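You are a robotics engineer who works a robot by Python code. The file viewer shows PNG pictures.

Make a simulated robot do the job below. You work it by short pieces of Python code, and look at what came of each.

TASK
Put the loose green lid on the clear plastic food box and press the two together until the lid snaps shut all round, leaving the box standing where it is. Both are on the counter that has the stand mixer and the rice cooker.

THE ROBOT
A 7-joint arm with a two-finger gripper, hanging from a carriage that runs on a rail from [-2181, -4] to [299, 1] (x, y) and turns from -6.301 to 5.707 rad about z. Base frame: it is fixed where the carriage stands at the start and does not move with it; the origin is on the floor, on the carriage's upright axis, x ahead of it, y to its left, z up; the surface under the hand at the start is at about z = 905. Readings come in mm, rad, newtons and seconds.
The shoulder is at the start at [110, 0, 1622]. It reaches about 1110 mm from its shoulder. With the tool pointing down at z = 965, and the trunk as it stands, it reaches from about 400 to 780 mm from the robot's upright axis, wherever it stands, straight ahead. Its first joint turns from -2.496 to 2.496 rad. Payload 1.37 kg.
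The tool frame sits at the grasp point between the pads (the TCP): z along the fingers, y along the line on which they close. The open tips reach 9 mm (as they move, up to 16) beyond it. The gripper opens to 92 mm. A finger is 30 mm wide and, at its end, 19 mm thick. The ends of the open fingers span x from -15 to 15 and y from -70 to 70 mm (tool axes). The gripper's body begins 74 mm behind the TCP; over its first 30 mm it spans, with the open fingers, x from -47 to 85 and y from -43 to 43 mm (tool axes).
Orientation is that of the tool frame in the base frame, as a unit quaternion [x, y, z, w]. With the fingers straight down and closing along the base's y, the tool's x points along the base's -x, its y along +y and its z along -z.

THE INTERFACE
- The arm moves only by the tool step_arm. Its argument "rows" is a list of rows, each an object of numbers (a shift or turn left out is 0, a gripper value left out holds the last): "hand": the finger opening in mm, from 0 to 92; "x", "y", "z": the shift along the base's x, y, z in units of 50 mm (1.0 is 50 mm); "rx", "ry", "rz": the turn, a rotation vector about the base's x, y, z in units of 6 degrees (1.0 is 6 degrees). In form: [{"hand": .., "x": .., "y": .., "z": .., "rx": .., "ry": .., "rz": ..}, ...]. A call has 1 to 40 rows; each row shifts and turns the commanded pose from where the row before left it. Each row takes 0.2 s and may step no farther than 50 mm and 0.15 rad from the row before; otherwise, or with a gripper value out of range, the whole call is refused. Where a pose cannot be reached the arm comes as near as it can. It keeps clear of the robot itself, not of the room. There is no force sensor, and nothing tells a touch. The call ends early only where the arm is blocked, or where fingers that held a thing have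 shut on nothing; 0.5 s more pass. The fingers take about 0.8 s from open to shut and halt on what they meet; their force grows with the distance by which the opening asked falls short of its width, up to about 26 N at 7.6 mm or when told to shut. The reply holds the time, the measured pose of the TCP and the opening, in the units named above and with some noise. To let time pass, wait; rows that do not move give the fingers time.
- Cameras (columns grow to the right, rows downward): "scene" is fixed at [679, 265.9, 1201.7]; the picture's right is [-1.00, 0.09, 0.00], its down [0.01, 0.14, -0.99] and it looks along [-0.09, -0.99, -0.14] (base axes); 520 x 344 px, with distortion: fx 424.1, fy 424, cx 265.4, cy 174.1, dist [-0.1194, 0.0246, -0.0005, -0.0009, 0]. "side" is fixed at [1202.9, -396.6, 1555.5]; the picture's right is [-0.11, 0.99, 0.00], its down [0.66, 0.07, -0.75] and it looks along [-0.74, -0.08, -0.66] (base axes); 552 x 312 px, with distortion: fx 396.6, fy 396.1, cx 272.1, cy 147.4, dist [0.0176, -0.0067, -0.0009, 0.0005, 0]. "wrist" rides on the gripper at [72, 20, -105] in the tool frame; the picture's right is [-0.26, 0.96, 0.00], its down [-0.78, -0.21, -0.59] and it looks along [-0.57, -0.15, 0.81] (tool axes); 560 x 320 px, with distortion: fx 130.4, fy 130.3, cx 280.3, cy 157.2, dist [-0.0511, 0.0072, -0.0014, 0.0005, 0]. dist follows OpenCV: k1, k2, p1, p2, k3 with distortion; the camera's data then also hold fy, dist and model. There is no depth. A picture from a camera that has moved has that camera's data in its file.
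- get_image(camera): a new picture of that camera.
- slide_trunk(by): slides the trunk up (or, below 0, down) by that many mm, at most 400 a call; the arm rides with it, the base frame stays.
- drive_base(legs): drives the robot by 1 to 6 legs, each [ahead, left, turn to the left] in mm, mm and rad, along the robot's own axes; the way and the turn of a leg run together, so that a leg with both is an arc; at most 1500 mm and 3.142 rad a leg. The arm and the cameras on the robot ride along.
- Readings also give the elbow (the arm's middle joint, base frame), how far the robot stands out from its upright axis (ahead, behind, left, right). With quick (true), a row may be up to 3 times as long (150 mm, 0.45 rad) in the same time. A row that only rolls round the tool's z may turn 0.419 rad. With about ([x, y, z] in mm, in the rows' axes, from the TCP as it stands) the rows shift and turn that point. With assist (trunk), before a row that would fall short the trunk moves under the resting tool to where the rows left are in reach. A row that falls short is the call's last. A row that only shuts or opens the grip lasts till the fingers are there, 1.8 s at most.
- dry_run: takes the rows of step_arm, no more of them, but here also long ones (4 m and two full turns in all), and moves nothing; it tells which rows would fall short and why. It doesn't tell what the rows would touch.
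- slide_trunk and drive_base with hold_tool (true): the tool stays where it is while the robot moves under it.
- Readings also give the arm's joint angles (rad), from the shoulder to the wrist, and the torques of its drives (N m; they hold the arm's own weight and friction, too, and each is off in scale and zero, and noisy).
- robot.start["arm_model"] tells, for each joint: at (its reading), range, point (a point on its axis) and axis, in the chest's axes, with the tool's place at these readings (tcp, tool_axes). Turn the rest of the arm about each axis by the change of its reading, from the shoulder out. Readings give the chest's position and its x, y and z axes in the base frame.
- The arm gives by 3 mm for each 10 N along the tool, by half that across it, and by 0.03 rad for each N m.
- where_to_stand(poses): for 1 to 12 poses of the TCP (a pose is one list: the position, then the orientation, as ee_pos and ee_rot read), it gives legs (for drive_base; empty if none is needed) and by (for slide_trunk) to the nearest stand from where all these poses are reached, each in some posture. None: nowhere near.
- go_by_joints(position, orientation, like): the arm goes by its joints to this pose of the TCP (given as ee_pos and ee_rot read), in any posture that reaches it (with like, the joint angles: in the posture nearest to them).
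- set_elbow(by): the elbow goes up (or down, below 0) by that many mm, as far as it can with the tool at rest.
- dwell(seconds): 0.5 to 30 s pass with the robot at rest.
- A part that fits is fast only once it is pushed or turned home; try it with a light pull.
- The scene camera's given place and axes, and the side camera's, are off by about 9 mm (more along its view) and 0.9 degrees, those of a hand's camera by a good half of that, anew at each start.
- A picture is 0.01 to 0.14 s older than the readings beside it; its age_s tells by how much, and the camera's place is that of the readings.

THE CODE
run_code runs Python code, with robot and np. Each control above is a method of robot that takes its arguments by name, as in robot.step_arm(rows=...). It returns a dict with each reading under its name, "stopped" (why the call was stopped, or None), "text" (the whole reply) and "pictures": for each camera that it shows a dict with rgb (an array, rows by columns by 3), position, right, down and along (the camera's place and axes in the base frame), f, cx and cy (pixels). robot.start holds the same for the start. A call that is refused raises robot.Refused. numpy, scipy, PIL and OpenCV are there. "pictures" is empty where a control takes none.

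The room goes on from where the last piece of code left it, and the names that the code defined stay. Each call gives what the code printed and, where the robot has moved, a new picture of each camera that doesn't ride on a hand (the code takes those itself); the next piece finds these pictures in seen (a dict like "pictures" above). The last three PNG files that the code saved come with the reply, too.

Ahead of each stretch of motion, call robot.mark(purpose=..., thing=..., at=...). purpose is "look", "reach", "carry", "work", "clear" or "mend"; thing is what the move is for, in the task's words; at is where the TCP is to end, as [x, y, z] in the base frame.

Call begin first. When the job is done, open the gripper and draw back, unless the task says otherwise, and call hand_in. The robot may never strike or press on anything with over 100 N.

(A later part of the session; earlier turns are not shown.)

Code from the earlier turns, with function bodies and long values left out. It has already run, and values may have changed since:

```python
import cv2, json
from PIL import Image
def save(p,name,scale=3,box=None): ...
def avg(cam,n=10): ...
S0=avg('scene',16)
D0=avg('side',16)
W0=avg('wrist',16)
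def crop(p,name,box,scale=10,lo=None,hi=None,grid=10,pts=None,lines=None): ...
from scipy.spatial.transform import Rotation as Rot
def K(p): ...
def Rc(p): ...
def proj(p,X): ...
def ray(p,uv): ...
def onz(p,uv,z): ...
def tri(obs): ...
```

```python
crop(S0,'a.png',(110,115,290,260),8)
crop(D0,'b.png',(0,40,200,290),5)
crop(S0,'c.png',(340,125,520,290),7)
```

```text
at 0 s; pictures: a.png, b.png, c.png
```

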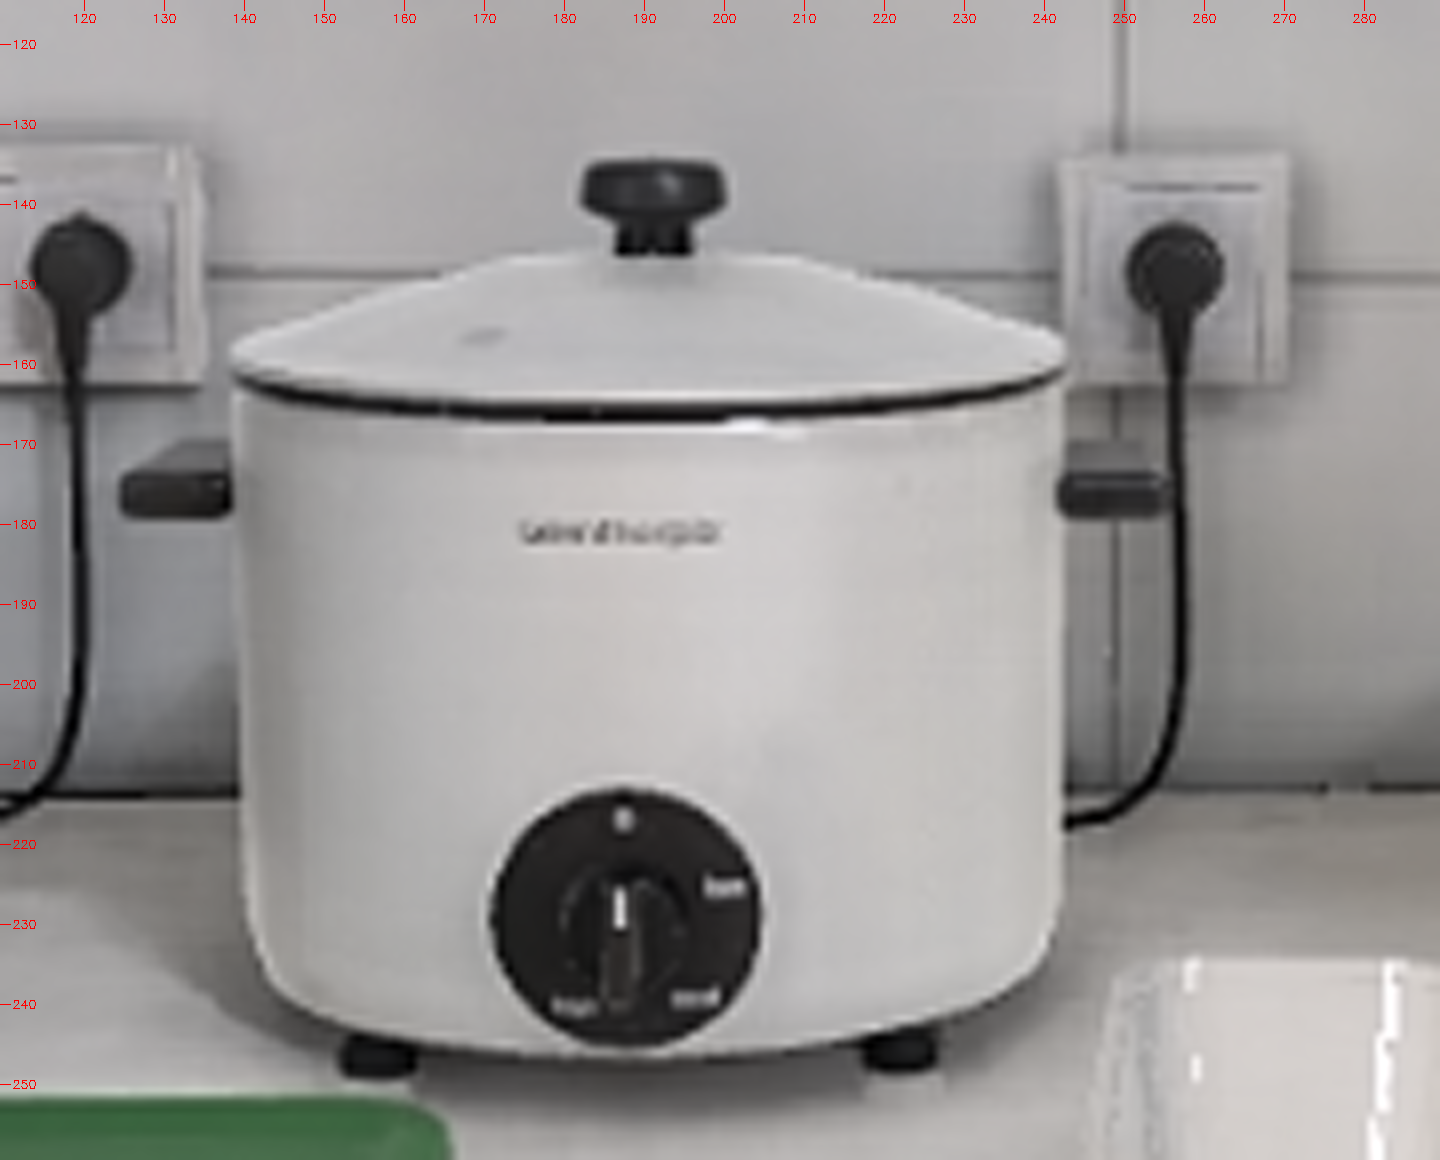

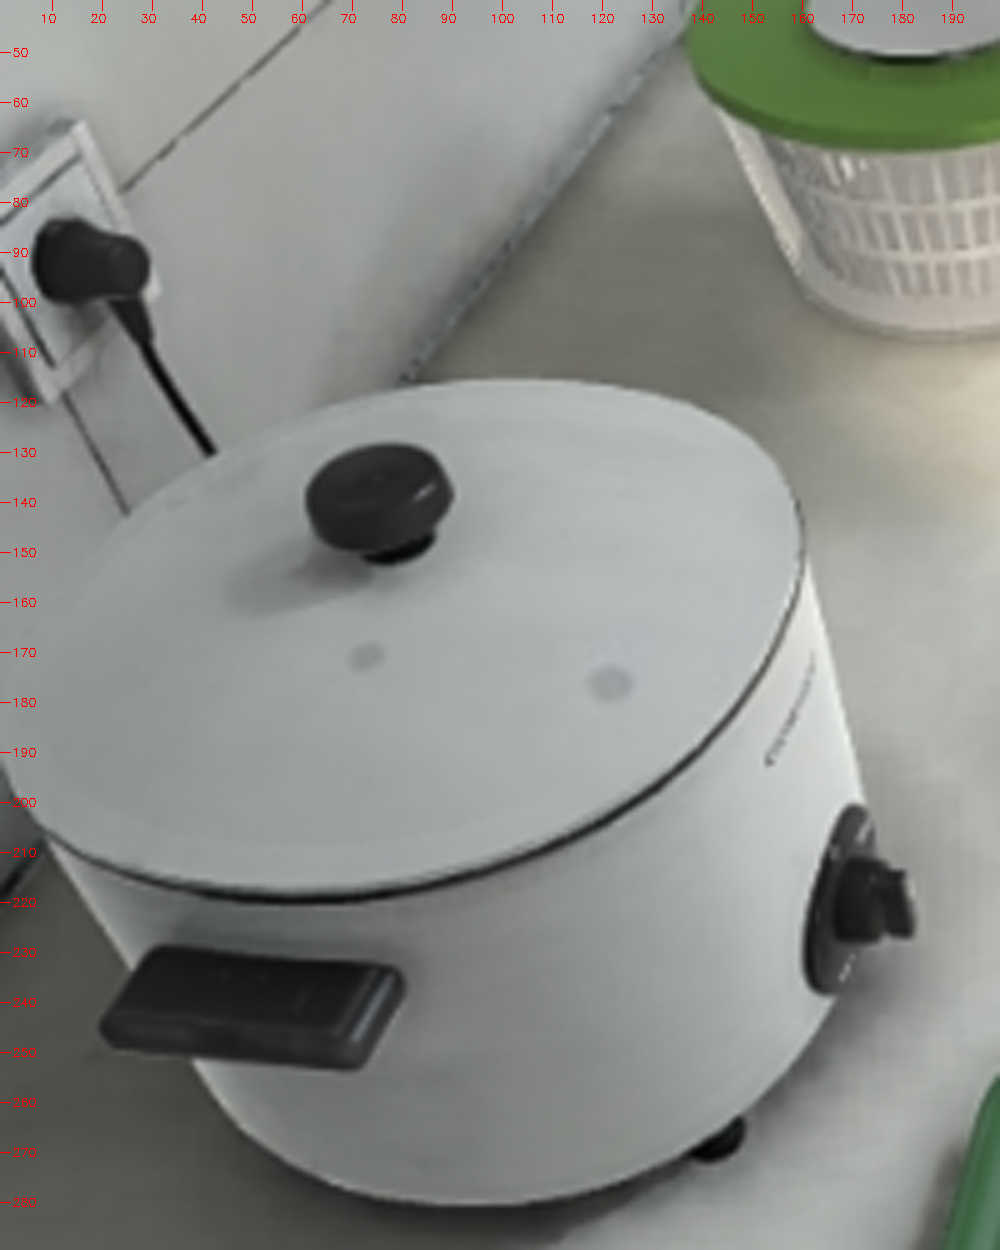

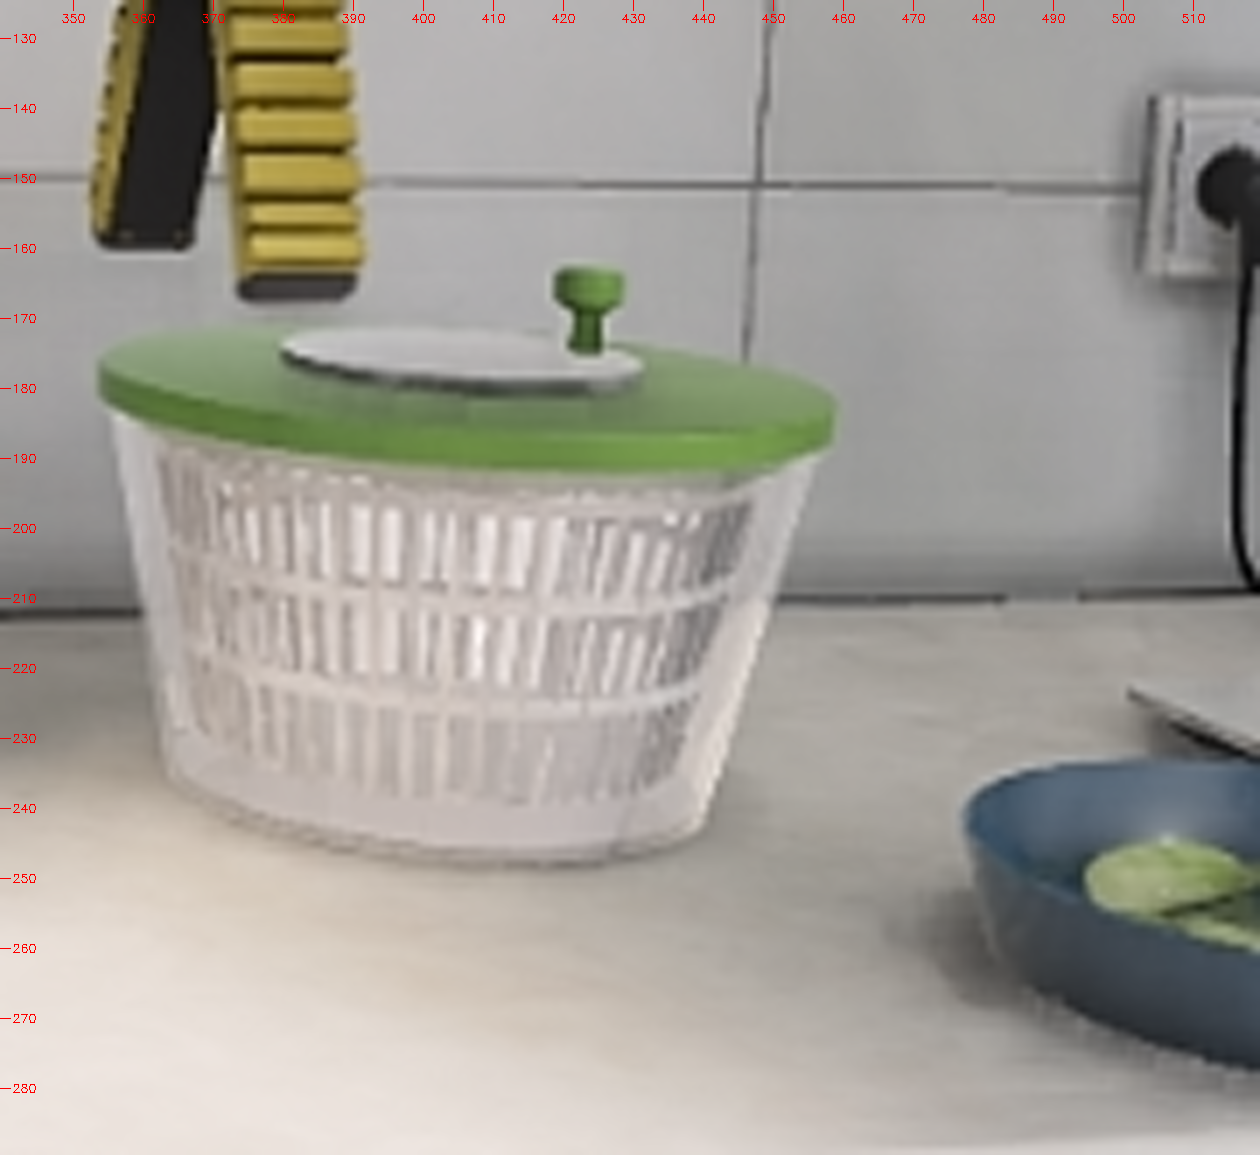

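```python
crop(D0,'a.png',(60,0,330,130),6)
crop(W0,'b.png',(80,120,290,280),7)
crop(W0,'c.png',(190,110,370,245),8)
```

```text
at 0 s; pictures: a.png, b.png, c.png
```

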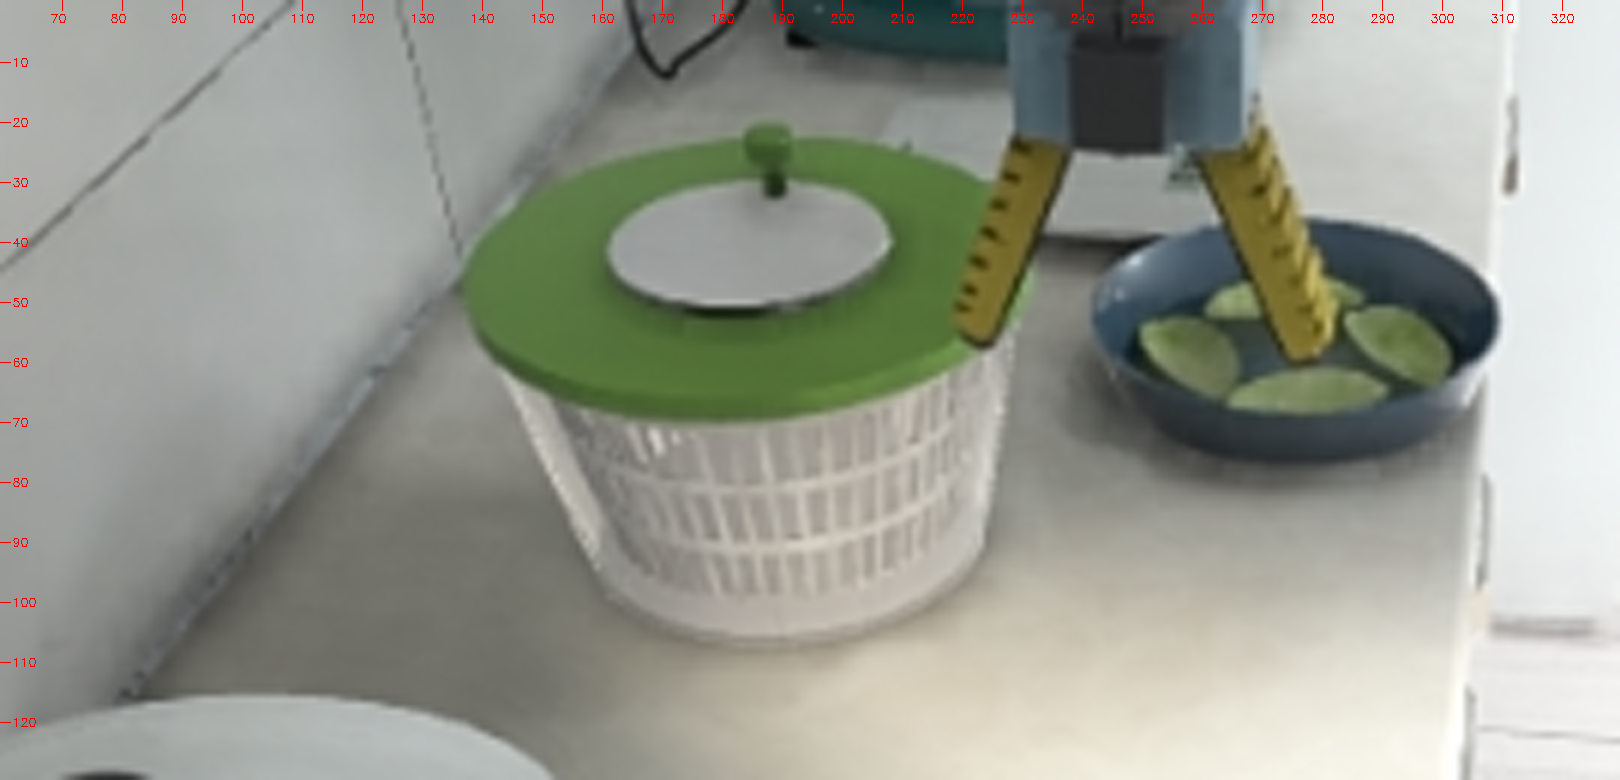

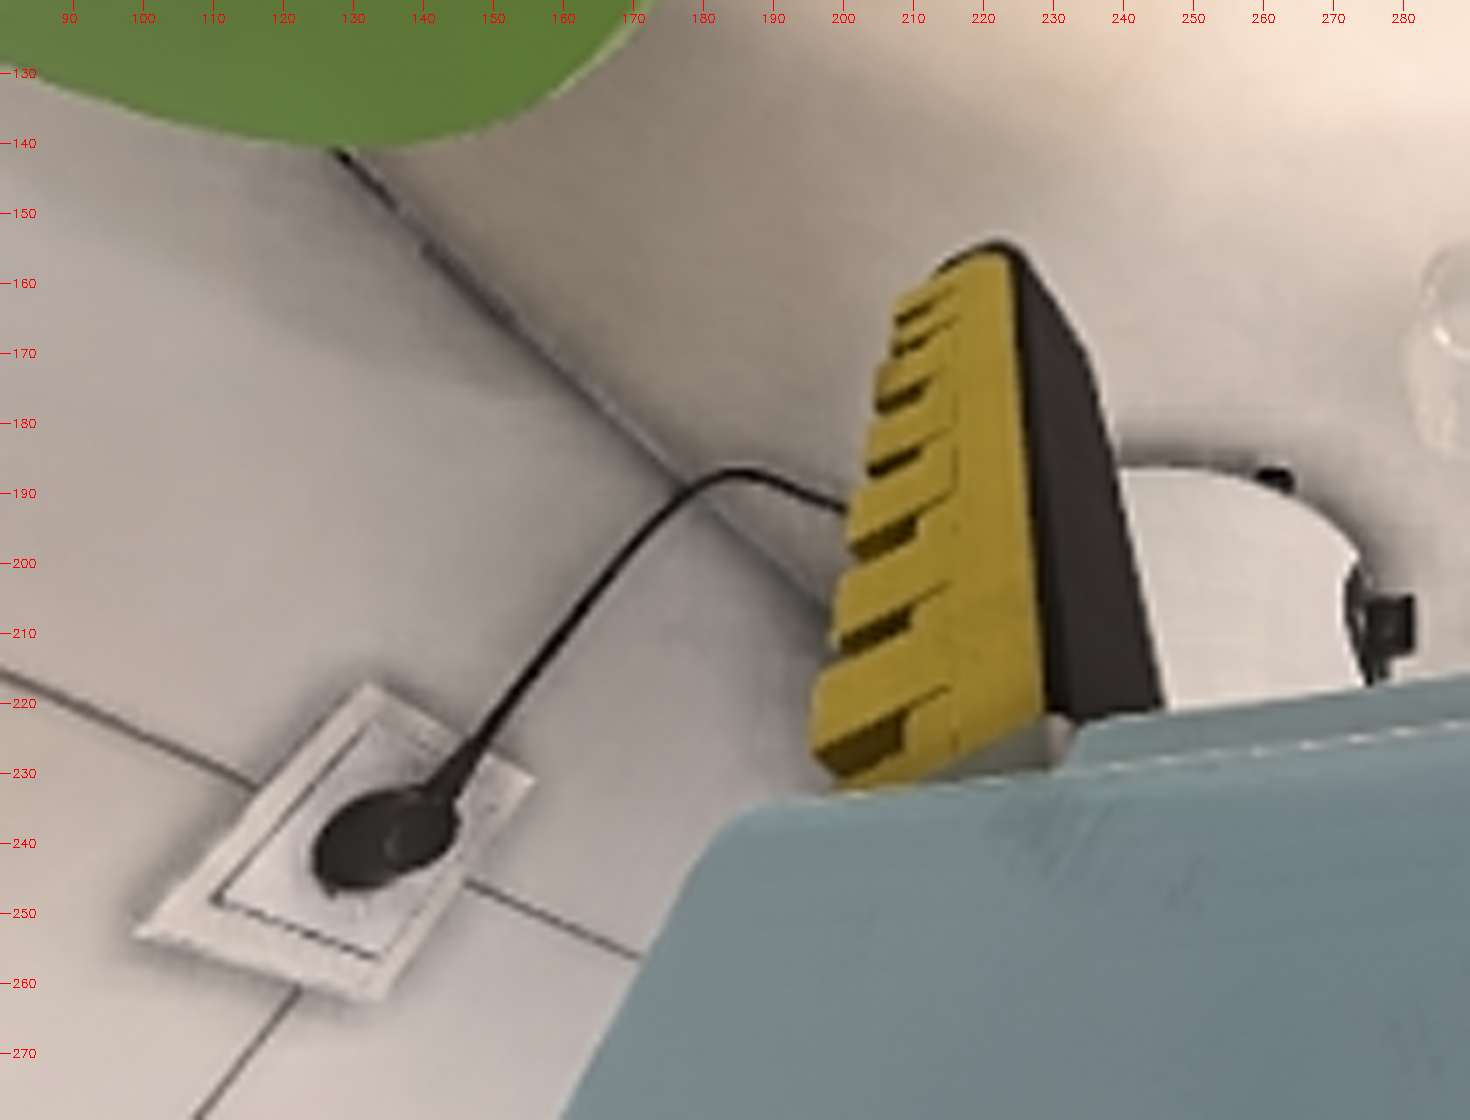

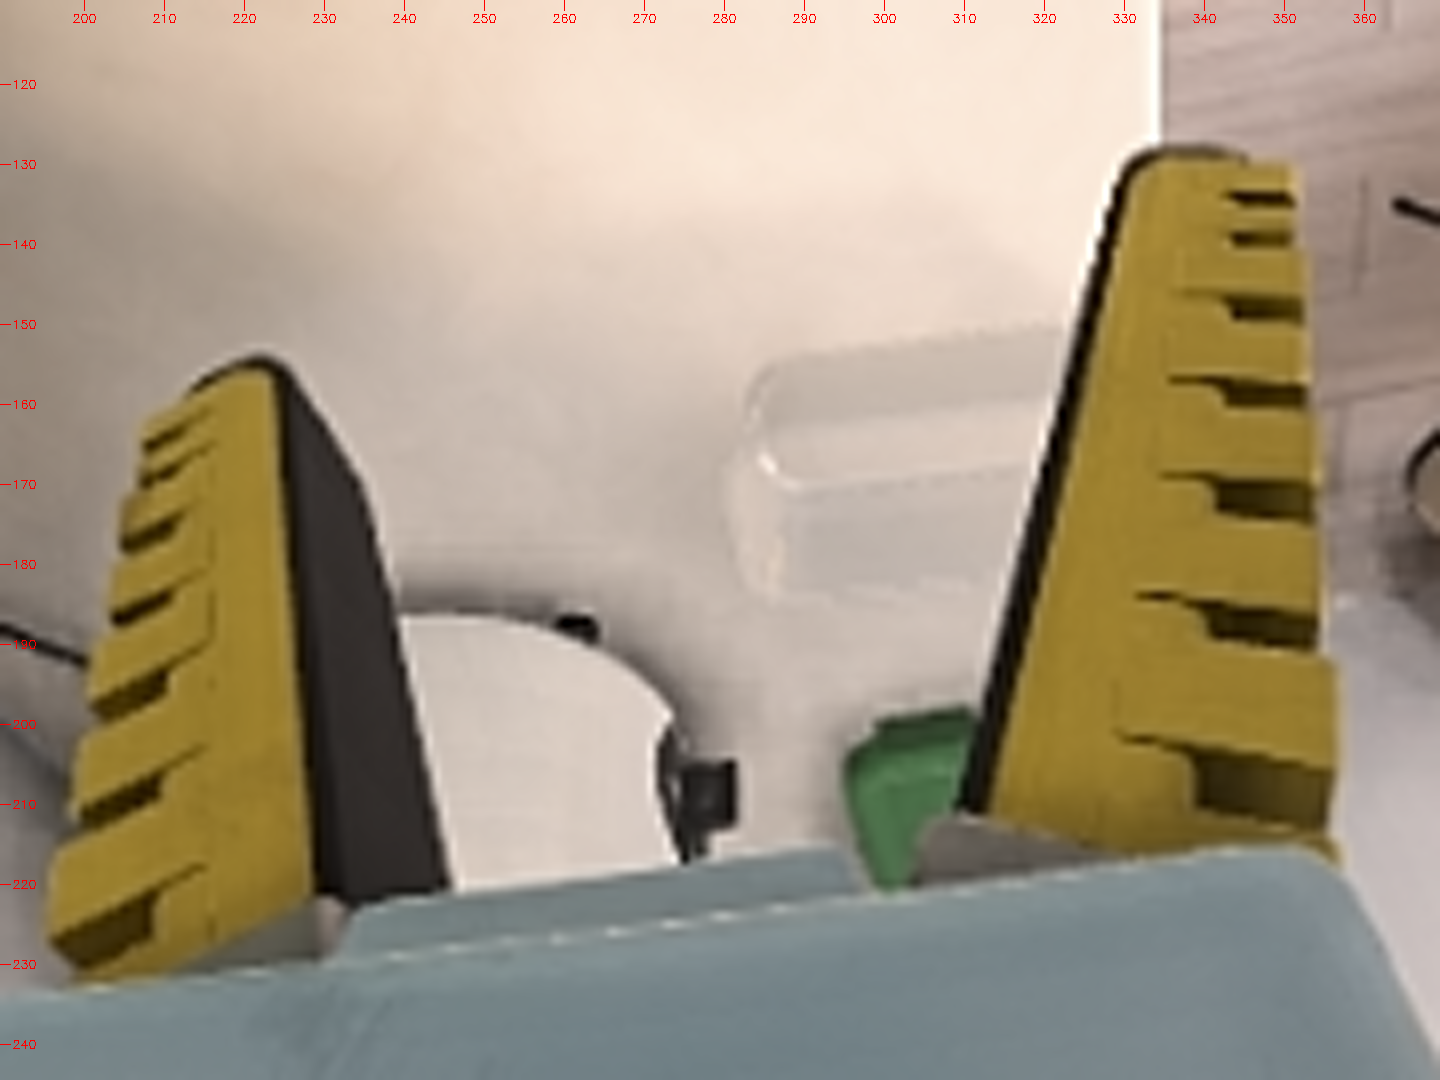

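```python
def pose_of(r): return np.array(r['ee_pos'],float), Rot.from_quat(r['ee_rot']).as_matrix()
T0=(np.array([408.4,-524.7,1121.1]),Rot.from_quat([0.0005,1,0,0]).as_matrix())
# wrist camera in the tool frame
Wt=dict(W0); Wt['position']=np.array([72.,20,-105.])
_R=T0[1].T@Rc(W0); print(_R, T0[1].T@(W0['position']-T0[0]))
ps=[robot.get_image(camera='wrist') for i in range(12)]
print(ps[0].keys())
pp=np.array([p['pictures']['wrist']['position'] for p in ps]); print(pp.mean(0),pp.std(0))
RR=np.array([Rc(p['pictures']['wrist']) for p in ps]); print((RR.mean(0)*100),RR.std(0)*100)
Wt['right'],Wt['down'],Wt['along']=_R.T
def onx(p,uv,x):
    d=ray(p,uv); t=(x-p['position'][0])/d[:,0]; return p['position']+d*t[:,None]
print('right finger inner',onx(Wt,[[329.3,131],[326.3,140],[320.5,163],[314,190],[308.5,210]],15))
print('right finger yellow edge',onx(Wt,[[331.3,131],[328.7,140],[323.3,163],[317.3,190],[312.7,210],[351,130.5],[335,128]],15))
print('left finger yellow edge',onx(Wt,[[223.5,158],[224.5,170],[226,190],[228.3,220],[207.3,162.5],[222,154]],15))
```

```text
[[-0.26 -0.78 -0.57]
 [ 0.96 -0.21 -0.16]
 [ 0.   -0.59  0.81]] [  72.42   19.53 -105.9 ]
dict_keys(['stopped', 'text', 'taken', 'pictures'])
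[ 336.  -505.1 1227. ] [0. 0. 0.]
[[ 26.44  77.94  56.79]
 [ 96.44 -21.25 -15.73]
 [ -0.19  58.93 -80.79]] [[0. 0. 0.]
 [0. 0. 0.]
 [0. 0. 0.]]
right finger inner [[ 15.    48.11  -1.29]
 [ 15.    41.83 -14.44]
 [ 15.    31.03 -39.89]
 [ 15.    22.77 -59.99]
 [ 15.    18.03 -70.85]]
right finger yellow edge [[ 15.    49.57  -2.09]
 [ 15.    43.48 -15.22]
 [ 15.    32.68 -40.43]
 [ 15.    24.42 -60.36]
 [ 15.    19.93 -71.17]
 [ 15.    63.27  -8.69]
 [ 15.    53.96   1.66]]
left finger yellow edge [[ 15.   -52.65  -4.85]
 [ 15.   -43.79 -24.77]
 [ 15.   -33.7  -47.95]
 [ 15.   -24.14 -70.16]
 [ 15.   -70.42  -6.07]
 [ 15.   -57.9    3.93]]
at 0 s; pictures: none, as the robot has not moved
```

```python
from scipy.ndimage import map_coordinates, gaussian_filter
from scipy.spatial import ConvexHull
def adj(p,e):
    q=dict(p); R=Rc(p); u,_,vt=np.linalg.svd(R); R=u@vt
    q['position']=p['position']+R@e[:3]; R2=R@Rot.from_rotvec(np.radians(e[3:6])).as_matrix()
    q['right'],q['down'],q['along']=R2.T; return q
def rrect(L,W,r,n=10):
    out=[]
    for k,(sx,sy) in enumerate([(1,1),(-1,1),(-1,-1),(1,-1)]):
        a=np.linspace(0,np.pi/2,n)+k*np.pi/2
        out.append(np.c_[sx*(L/2-r)+r*np.cos(a),sy*(W/2-r)+r*np.sin(a)])
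    return np.vstack(out)
def ring(L,W,r,z,n=10): P=rrect(L,W,r,n); return np.c_[P,np.full(len(P),z)]
def place(P,x,y,z,yaw,rx=0,ry=0): return P@Rot.from_euler('xyz',[rx,ry,yaw],degrees=True).as_matrix().T+[x,y,z]
def lidpts(L,W,r,h,b=2.0):
    # origin: top centre
    return np.vstack([ring(L,W,r,-h),ring(L,W,r,-b),ring(L-0.6*b,W-0.6*b,r-0.3*b,-0.3*b),ring(L-2*b,W-2*b,r-b,0)])
def sd_poly(poly,pts):
    a=poly;b=np.roll(poly,-1,0);e=b-a;l2=(e**2).sum(1)+1e-12
    d=pts[:,None]-a[None];t=np.clip((d*e).sum(2)/l2,0,1);v=d-t[...,None]*e
    dist=np.sqrt((v**2).sum(2));i=dist.argmin(1);k=np.arange(len(pts))
    area=np.sum(a[:,0]*b[:,1]-a[:,1]*b[:,0])
    cr=e[i,0]*d[k,i,1]-e[i,1]*d[k,i,0]
    return -dist[k,i]*np.sign(cr)*np.sign(area)
def nrm(p,X): c=(np.atleast_2d(X)-p['position'])@Rc(p); return c[:,:2]/c[:,2:]*p['f']
def und(p,uv): return cv2.undistortPointsIter(np.asarray(uv,float).reshape(-1,1,2),K(p),np.asarray(p['dist'],float),None,None,(3,100,1e-9)).reshape(-1,2)*p['f']
def hull(p,X): n=nrm(p,X); return n[ConvexHull(n).vertices]
def green_edges(p,box,excl=None,thr=18,step=2,rng=2.5):
    im=np.asarray(p['rgb'],float); g=im[...,1]-(im[...,0]+im[...,2])/2; g2=im[...,1]-im[...,0]
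    m=np.zeros(g.shape,np.uint8); m[box[1]:box[3],box[0]:box[2]]=((g>thr)&(g2>thr*0.7))[box[1]:box[3],box[0]:box[2]]
    cs,_=cv2.findContours(m,cv2.RETR_EXTERNAL,cv2.CHAIN_APPROX_NONE)
    Y=im@[0.299,0.587,0.114]; out=[]
    for c in cs:
        if len(c)<30: continue
        c=c[:,0].astype(float); n=len(c)
        for i in range(0,n,step):
            t=c[(i+3)%n]-c[i-3]; 
            if np.linalg.norm(t)<1: continue
            t/=np.linalg.norm(t); nn=np.array([-t[1],t[0]])
            if c[i,1]>g.shape[0]-4 or c[i,1]<3 or c[i,0]<3 or c[i,0]>g.shape[1]-4: continue
            q=c[i]+2*nn
            if m[int(round(q[1])),int(round(q[0]))]: nn=-nn
            s=np.arange(-rng,rng+.01,0.1); P=c[i]+s[:,None]*nn
            y=map_coordinates(Y,[P[:,1],P[:,0]],order=3); d=np.gradient(y); j=d.argmax()
            if j in(0,len(s)-1) or d[j]*10<18: continue
            if excl and excl(P[j]): continue
            out.append(P[j])
    return np.array(out)
eS=green_edges(S0,(60,245,175,285),excl=lambda q:q[1]>271.5)
eD=green_edges(D0,(170,240,260,312))
crop(S0,'a.png',(60,240,180,290),12,pts=eS);crop(D0,'b.png',(170,240,270,312),13,pts=eD)
def dark_line(p,a,b,n=12,rng=3,sign=-1):
    Y=np.asarray(p['rgb'],float)@[0.299,0.587,0.114]
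    A=und(p,[a,b]); out=[]
    T=np.linspace(0,1,n); N=(A[0]+T[:,None]*(A[1]-A[0]))/p['f']
    C=proj(p,p['position']+np.c_[N,np.ones(n)]@np.linalg.inv(Rc(p)))
    t=np.array(b,float)-a;t/=np.linalg.norm(t);nn=np.array([-t[1],t[0]])
    for c in C:
        s=np.arange(-rng,rng+.01,0.1);y=0
        for k in (-2,-1,0,1,2):
            P=c+k*t+s[:,None]*nn; y=y+map_coordinates(Y,[P[:,1],P[:,0]],order=3,mode='nearest')
        out.append(c+s[(sign*y).argmax()]*nn)
    return np.array(out)
LN={}
LN['h1']=[('S0',dark_line(S0,(5,148.5),(100,148.5),4)),('S0',dark_line(S0,(275,149),(345,150),4)),('S0',dark_line(S0,(395,150.5),(498,151.7),4)),('D0',dark_line(D0,(26,76),(104,4),8)),('W0',dark_line(W0,(4,189),(113,230.5),8)),('W0',dark_line(W0,(149,247),(168,255),2))]
LN['h0']=[('S0',dark_line(S0,(256,213.3),(355,212),4)),('S0',dark_line(S0,(455,210.3),(512,209.3),3)),('D0',dark_line(D0,(83,113),(133,49),6)),('W0',dark_line(W0,(130,143),(172,184),6))]
LN['h2']=[('S0',dark_line(S0,(5,75.7),(345,80),10)),('S0',dark_line(S0,(430,83),(515,87),3))]
LN['v1']=[('S0',dark_line(S0,(251,10),(249.5,130),5)),('S0',dark_line(S0,(249,183),(248.7,210),2)),('D0',dark_line(D0,(14,121),(24,140),3)),('W0',dark_line(W0,(120,263),(78,316),5))]
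LN['v2']=[('S0',dark_line(S0,(453.5,55),(446,173),6)),('D0',dark_line(D0,(127,4),(135.5,39),4))]
LN['v0']=[('S0',dark_line(S0,(29,5),(35,178),8))]
crop(W0,'c.png',(0,100,290,320),5,pts=np.vstack([q for v in LN.values() for n,q in v if n=='W0']))
```

```text
at 0 s; pictures: a.png, b.png, c.png
```

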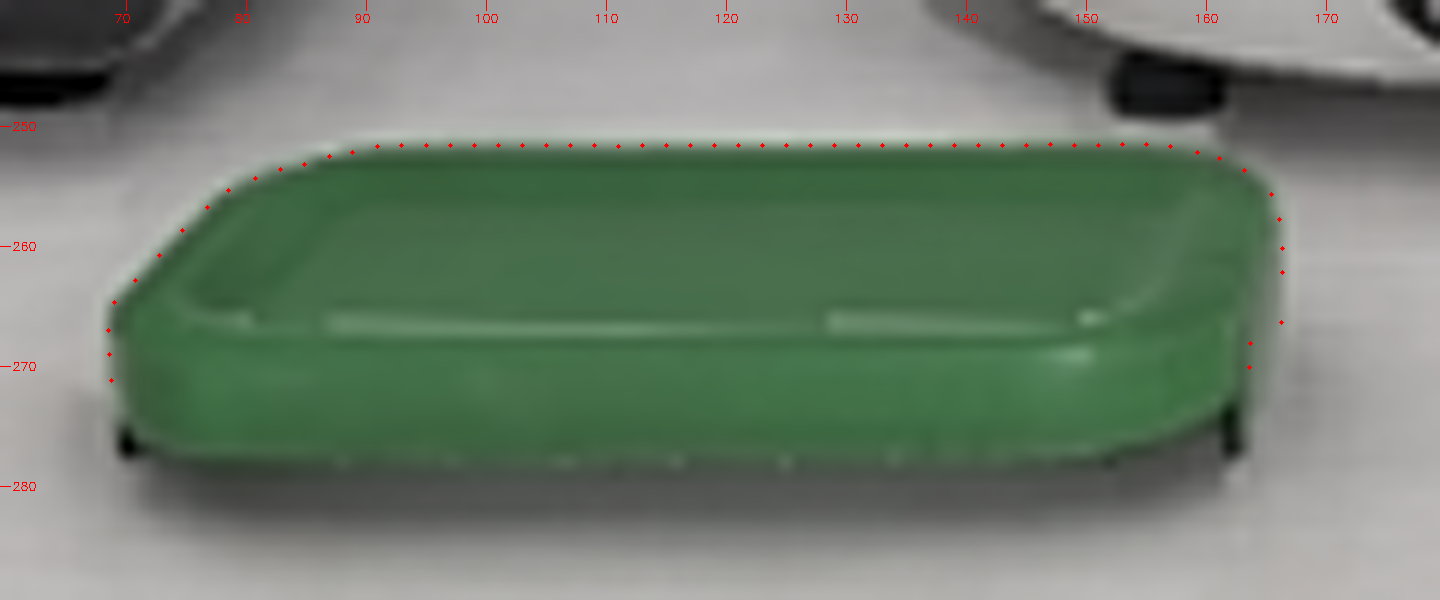

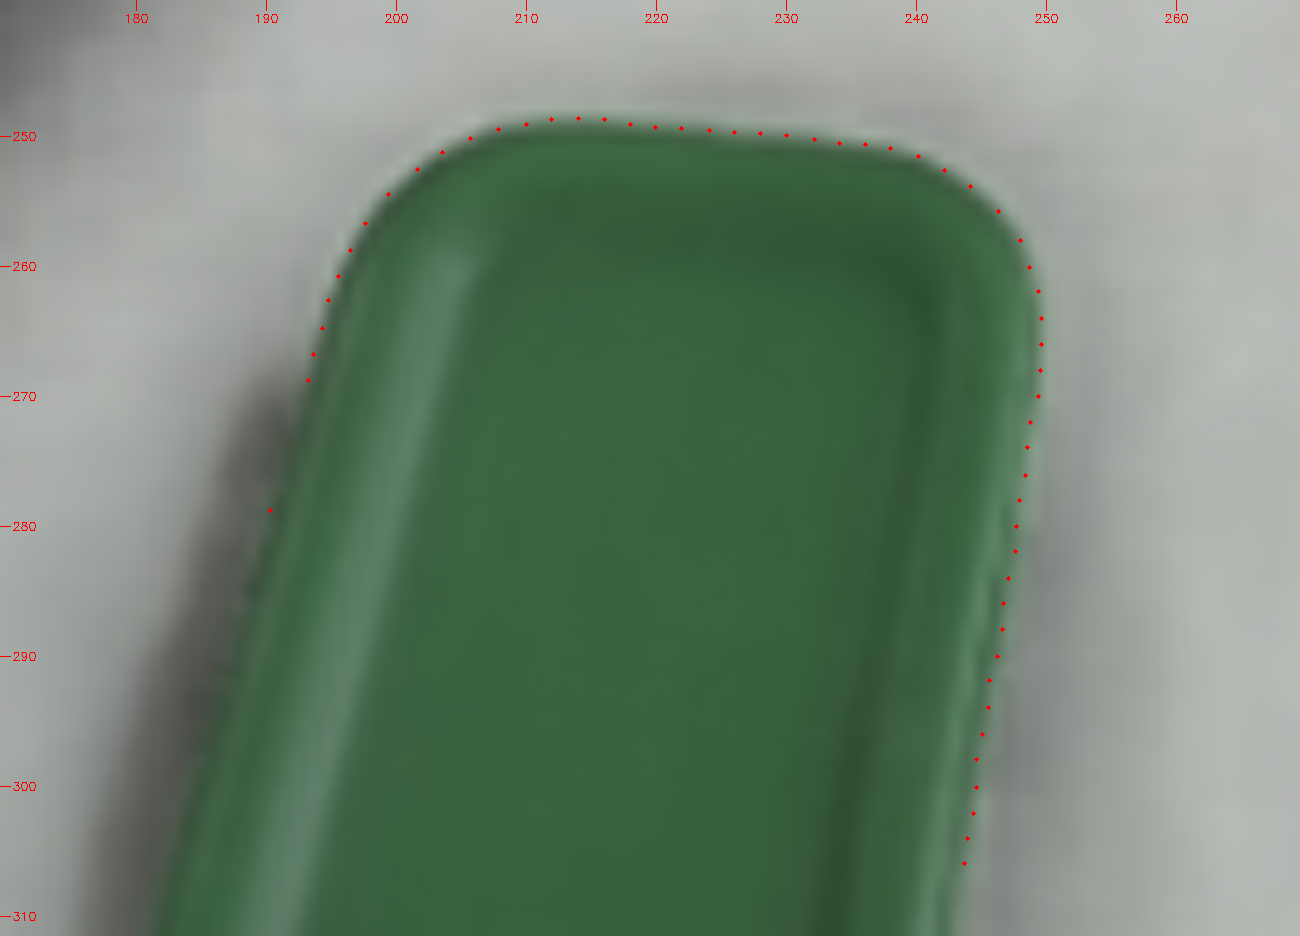

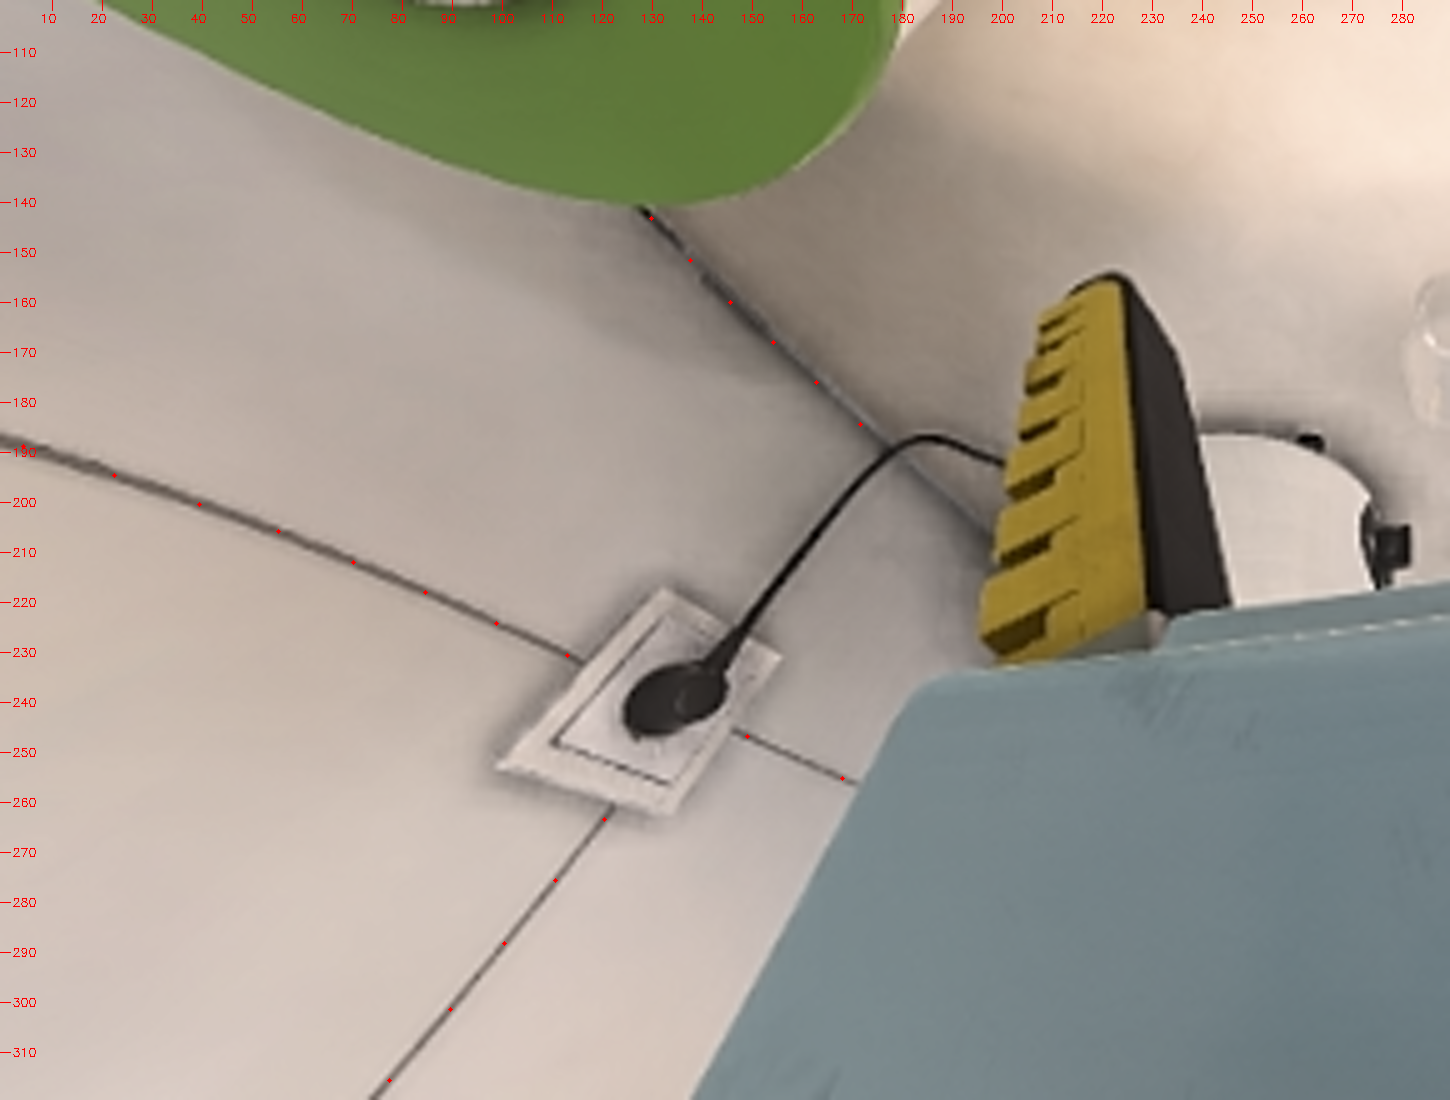

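```python
IM={'S0':('scene',S0,T0),'D0':('side',D0,T0),'W0':('wrist',W0,T0)}
PT={'knob':([('S0',(191.2,138.3)),('D0',(75.6,139))],0.5),
 'spk':([('S0',(423.6,165.6)),('D0',(187.7,24))],0.5),
 'spot':([('S0',(170.3,156.5)),('D0',(121.6,176.3))],0.5),
 'disc':([('S0',(405.3,175.3)),('D0',(184.7,40))],0.8),
 'foot1':([('S0',(156.8,247.5)),('D0',(143.3,267.3))],1.0),
 'foot2':([('S0',(222,246.5)),('W0',(261.6,188))],1.0),
 'plug':([('S0',(256.3,148.3)),('D0',(25.3,92.7)),('W0',(140,238.7))],0.8),
 'sockTR':([('S0',(270.7,133.7)),('D0',(15.3,64)),('W0',(99,252.8))],0.8),
 'sockBR':([('S0',(270.3,162.7)),('D0',(32,98.7)),('W0',(133,217.2))],1),
 'sockBL':([('D0',(10,120)),('W0',(156,231))],1),
 'sockTL':([('S0',(242,133.7)),('W0',(133.6,262.6))],1),
 'dial':([('S0',(186.7,233)),('D0',(181,220.3)),('W0',(281.5,208.7))],1),
}
LID=[('S0',np.vstack([eS[~((eS[:,0]>164)&(eS[:,1]>261))],[[90,277.8],[110,277.9],[130,277.9],[145,277.9],[157,275.8],[164.6,266]])),
     ('D0',np.vstack([eD,[[187,290],[184,300],[181.3,309]]])),
     ('W0',np.array([[295,206],[296,211],[297.3,216],[296.5,202.5]]))]
RIM=[('S0',np.array([[260,234.2],[270,234.2],[280,234.2],[252,235],[290,235.3],[248.3,238],[247,245],[245.5,253],[294.5,238.5],[296.5,246],[298.3,253]])),
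     ('D0',np.array([[235,145.8],[245,147.3],[255,149.3],[265,150.5],[275,152.2],[285,153.5],[290,154.8],[294,157.7],[295.8,162],[295,167],[293.8,171],[292.9,176],[229,147.2],[225,150.3],[222,155],[219.5,161],[218,165],[218.3,169.5]]))]
RIMTOP=[('S0',np.array([[260,262.5],[270,262.7],[280,262.7]])),('D0',np.array([[232,175],[245,177.2],[260,179.7],[275,182.1],[285,181.8]]))] # middle of the rim's near side
BOT=[('S0',np.array([[262,292.8],[270,293.2],[280,293.3],[287,292]])),('D0',np.array([[232,188.5],[245,191],[260,193.2],[275,196.3],[283,196]])),('W0',np.array([[290,153.9],[300,153],[310,151.6],[320,150.6]]))]
# finger features: (image, kind, side, xface, pixels)
FG=[('W0','in',1,1,[[331.3,131],[328.7,140],[323.3,163],[317.3,190],[312.7,210]]),('W0','in',-1,1,[[223.5,158],[224.5,170],[226,190],[228.3,220]]),
    ('D0','in',-1,-1,[[225.6,54],[227.8,50],[232.2,38],[236.8,25]]),('D0','in',1,-1,[[273.6,57],[270.5,50],[265,38],[260.3,28]])]
SYM={'n1':[('W0',1,1,(329.3,201.5)),('W0',-1,1,(215,217.5))],'n2':[('W0',1,1,(331.3,183.8)),('W0',-1,1,(214.5,202.7))],
     'oc':[('W0',1,1,(351,130.5)),('W0',-1,1,(207.3,162.5)),('S0',1,1,(391.7,160.5)),('S0',1,-1,(375.3,160.5)),('D0',-1,-1,(218.3,53)),('D0',1,-1,(279.6,57))],
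     'tip':[('W0',1,1,(334.5,128)),('W0',-1,1,(222.5,154)),('S0',1,1,(390.3,167.6)),('S0',1,-1,(373.5,167.6)),('S0',-1,1,(367.5,160.3)),('S0',-1,-1,(353.3,160.3)),('D0',-1,-1,(223.7,57.6)),('D0',1,-1,(275.5,60.6))]}
P0={'scene':np.zeros(6),'side':np.zeros(6),'wrist':np.zeros(6),'wall':np.array([-1010.,0.1]),'hz':np.array([905.,1100,1310]),'vx':np.array([1230.,610,0]),
    'lidp':np.array([875,-525,930,0.]),'lids':np.array([175,97,22,18.]),'boxp':np.array([595,-495,960,90.]),'boxs':np.array([165,90,20.]),'bots':np.array([145,75.]),'fin':np.array([52,0.42,15])}
for k,(o,s_) in PT.items(): P0['p_'+k]=tri([(IM[n][1],uv) for n,uv in o])[0]
P0.update({'s_n1':np.array([30,-70.]),'s_n2':np.array([35,-60.]),'s_oc':np.array([69,-3.]),'s_tip':np.array([57,9.])})
def linres(c,A,B,uv):
    a=(np.asarray(A)-c['position'])@Rc(c);b=(np.asarray(B)-c['position'])@Rc(c);n=np.cross(a,b);n/=np.hypot(n[0],n[1])
    q=und(c,uv); return q@n[:2]+n[2]*c['f']
EXTRA=[]
def cams(P): return {n:adj(v[1],P[v[0]]) for n,v in IM.items()}
def resid(P):
    C=cams(P);r={}
    for k,sp,sa in(('scene',5.,.55),('side',5.,.55),('wrist',3.,.35)):
        r['pr'+k]=np.r_[P[k][:2]/sp,P[k][2]/sp/1.6,P[k][3:]/sa]
    for k,(o,s_) in PT.items(): r[k]=np.concatenate([(proj(C[n],P['p_'+k])[0]-uv)/s_ for n,uv in o])
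    yw,a=P['wall'];a=np.radians(a)
    for k,o in LN.items():
        i=int(k[1])
        if k[0]=='h': A=[0,yw,P['hz'][i]];B=[1000,yw+1000*a,P['hz'][i]]
        else: x=P['vx'][i];A=[x,yw+x*a,900];B=[x,yw+x*a,1400]
        r[k]=np.concatenate([linres(C[n],A,B,uv)/(1.0 if k=='h0' else 0.4) for n,uv in o])
    r['zc']=np.array([(P['hz'][0]-905)/3,(P['wall'][1]-0.115)/0.2])
    X=place(lidpts(*P['lids']),*P['lidp'])
    for n,e in LID: r['lid'+n]=sd_poly(hull(C[n],X),und(C[n],e))/0.7
    L,W,rr=P['boxs']
    X=place(np.vstack([ring(L,W,rr,0),ring(L,W,rr,-2)]),*P['boxp'])
    for n,e in RIM: r['rim'+n]=sd_poly(hull(C[n],X),und(C[n],e))/0.7
    X=place(ring(L-3,W-3,rr-1.5,0),*P['boxp'])
    for n,e in RIMTOP: r['rimt'+n]=sd_poly(hull(C[n],X),und(C[n],e))/0.9
    X=place(ring(*P['bots'],rr-5,P['hz'][0]+1-P['boxp'][2]),*P['boxp'])
    for n,e in BOT: r['bot'+n]=sd_poly(hull(C[n],X),und(C[n],e))/0.9
    g,t,hw=P['fin']
    tw=lambda n,v:IM[n][2][0]+IM[n][2][1]@np.array(v,float)
    r['fin']=np.concatenate([linres(C[n],tw(n,[xf*hw,sd*g,0]),tw(n,[xf*hw,sd*(g-60*t),-60]),uv)/0.6 for n,_,sd,xf,uv in FG])
    for k,o in SYM.items():
        y,z=P['s_'+k]; r['s_'+k]=np.concatenate([(proj(C[n],tw(n,[xf*hw,sd*y,z]))[0]-uv)/0.7 for n,sd,xf,uv in o])
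    r['fp']=np.array([(hw-15)/0.5,(P['s_tip'][1]-9)/0.7,(P['s_oc'][0]-70)/1])
    for f in EXTRA: r.update(f(P,C))
    return r
def solve(P0,show=True):
    ks=list(P0);sz=np.cumsum([0]+[len(P0[k]) for k in ks])
    un=lambda x:{k:x[sz[i]:sz[i+1]] for i,k in enumerate(ks)}
    o=least_squares(lambda x:np.concatenate(list(resid(un(x)).values())),np.concatenate([P0[k] for k in ks]).astype(float),loss='soft_l1',f_scale=1.5,x_scale='jac',diff_step=None,max_nfev=40)
    P=un(o.x);sg=un(np.sqrt(np.diag(np.linalg.pinv(o.jac.T@o.jac))))
    if show:
        for k in ks:
            if not k.startswith('p_'): print(k,P[k],'+-',sg[k])
        print({k:round(float(np.sqrt(np.mean(v**2))),2) for k,v in resid(P).items()})
    return P
P=solve(P0)
```

```text
Traceback (most recent call last):
  File "code9", line 16
    LID=[('S0',np.vstack([eS[~((eS[:,0]>164)&(eS[:,1]>261))],[[90,277.8],[110,277.9],[130,277.9],[145,277.9],[157,275.8],[164.6,266]])),
                                                                                                                                     ^
SyntaxError: closing parenthesis ')' does not match opening parenthesis '['
at 0 s; pictures: none, as the robot has not moved
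```

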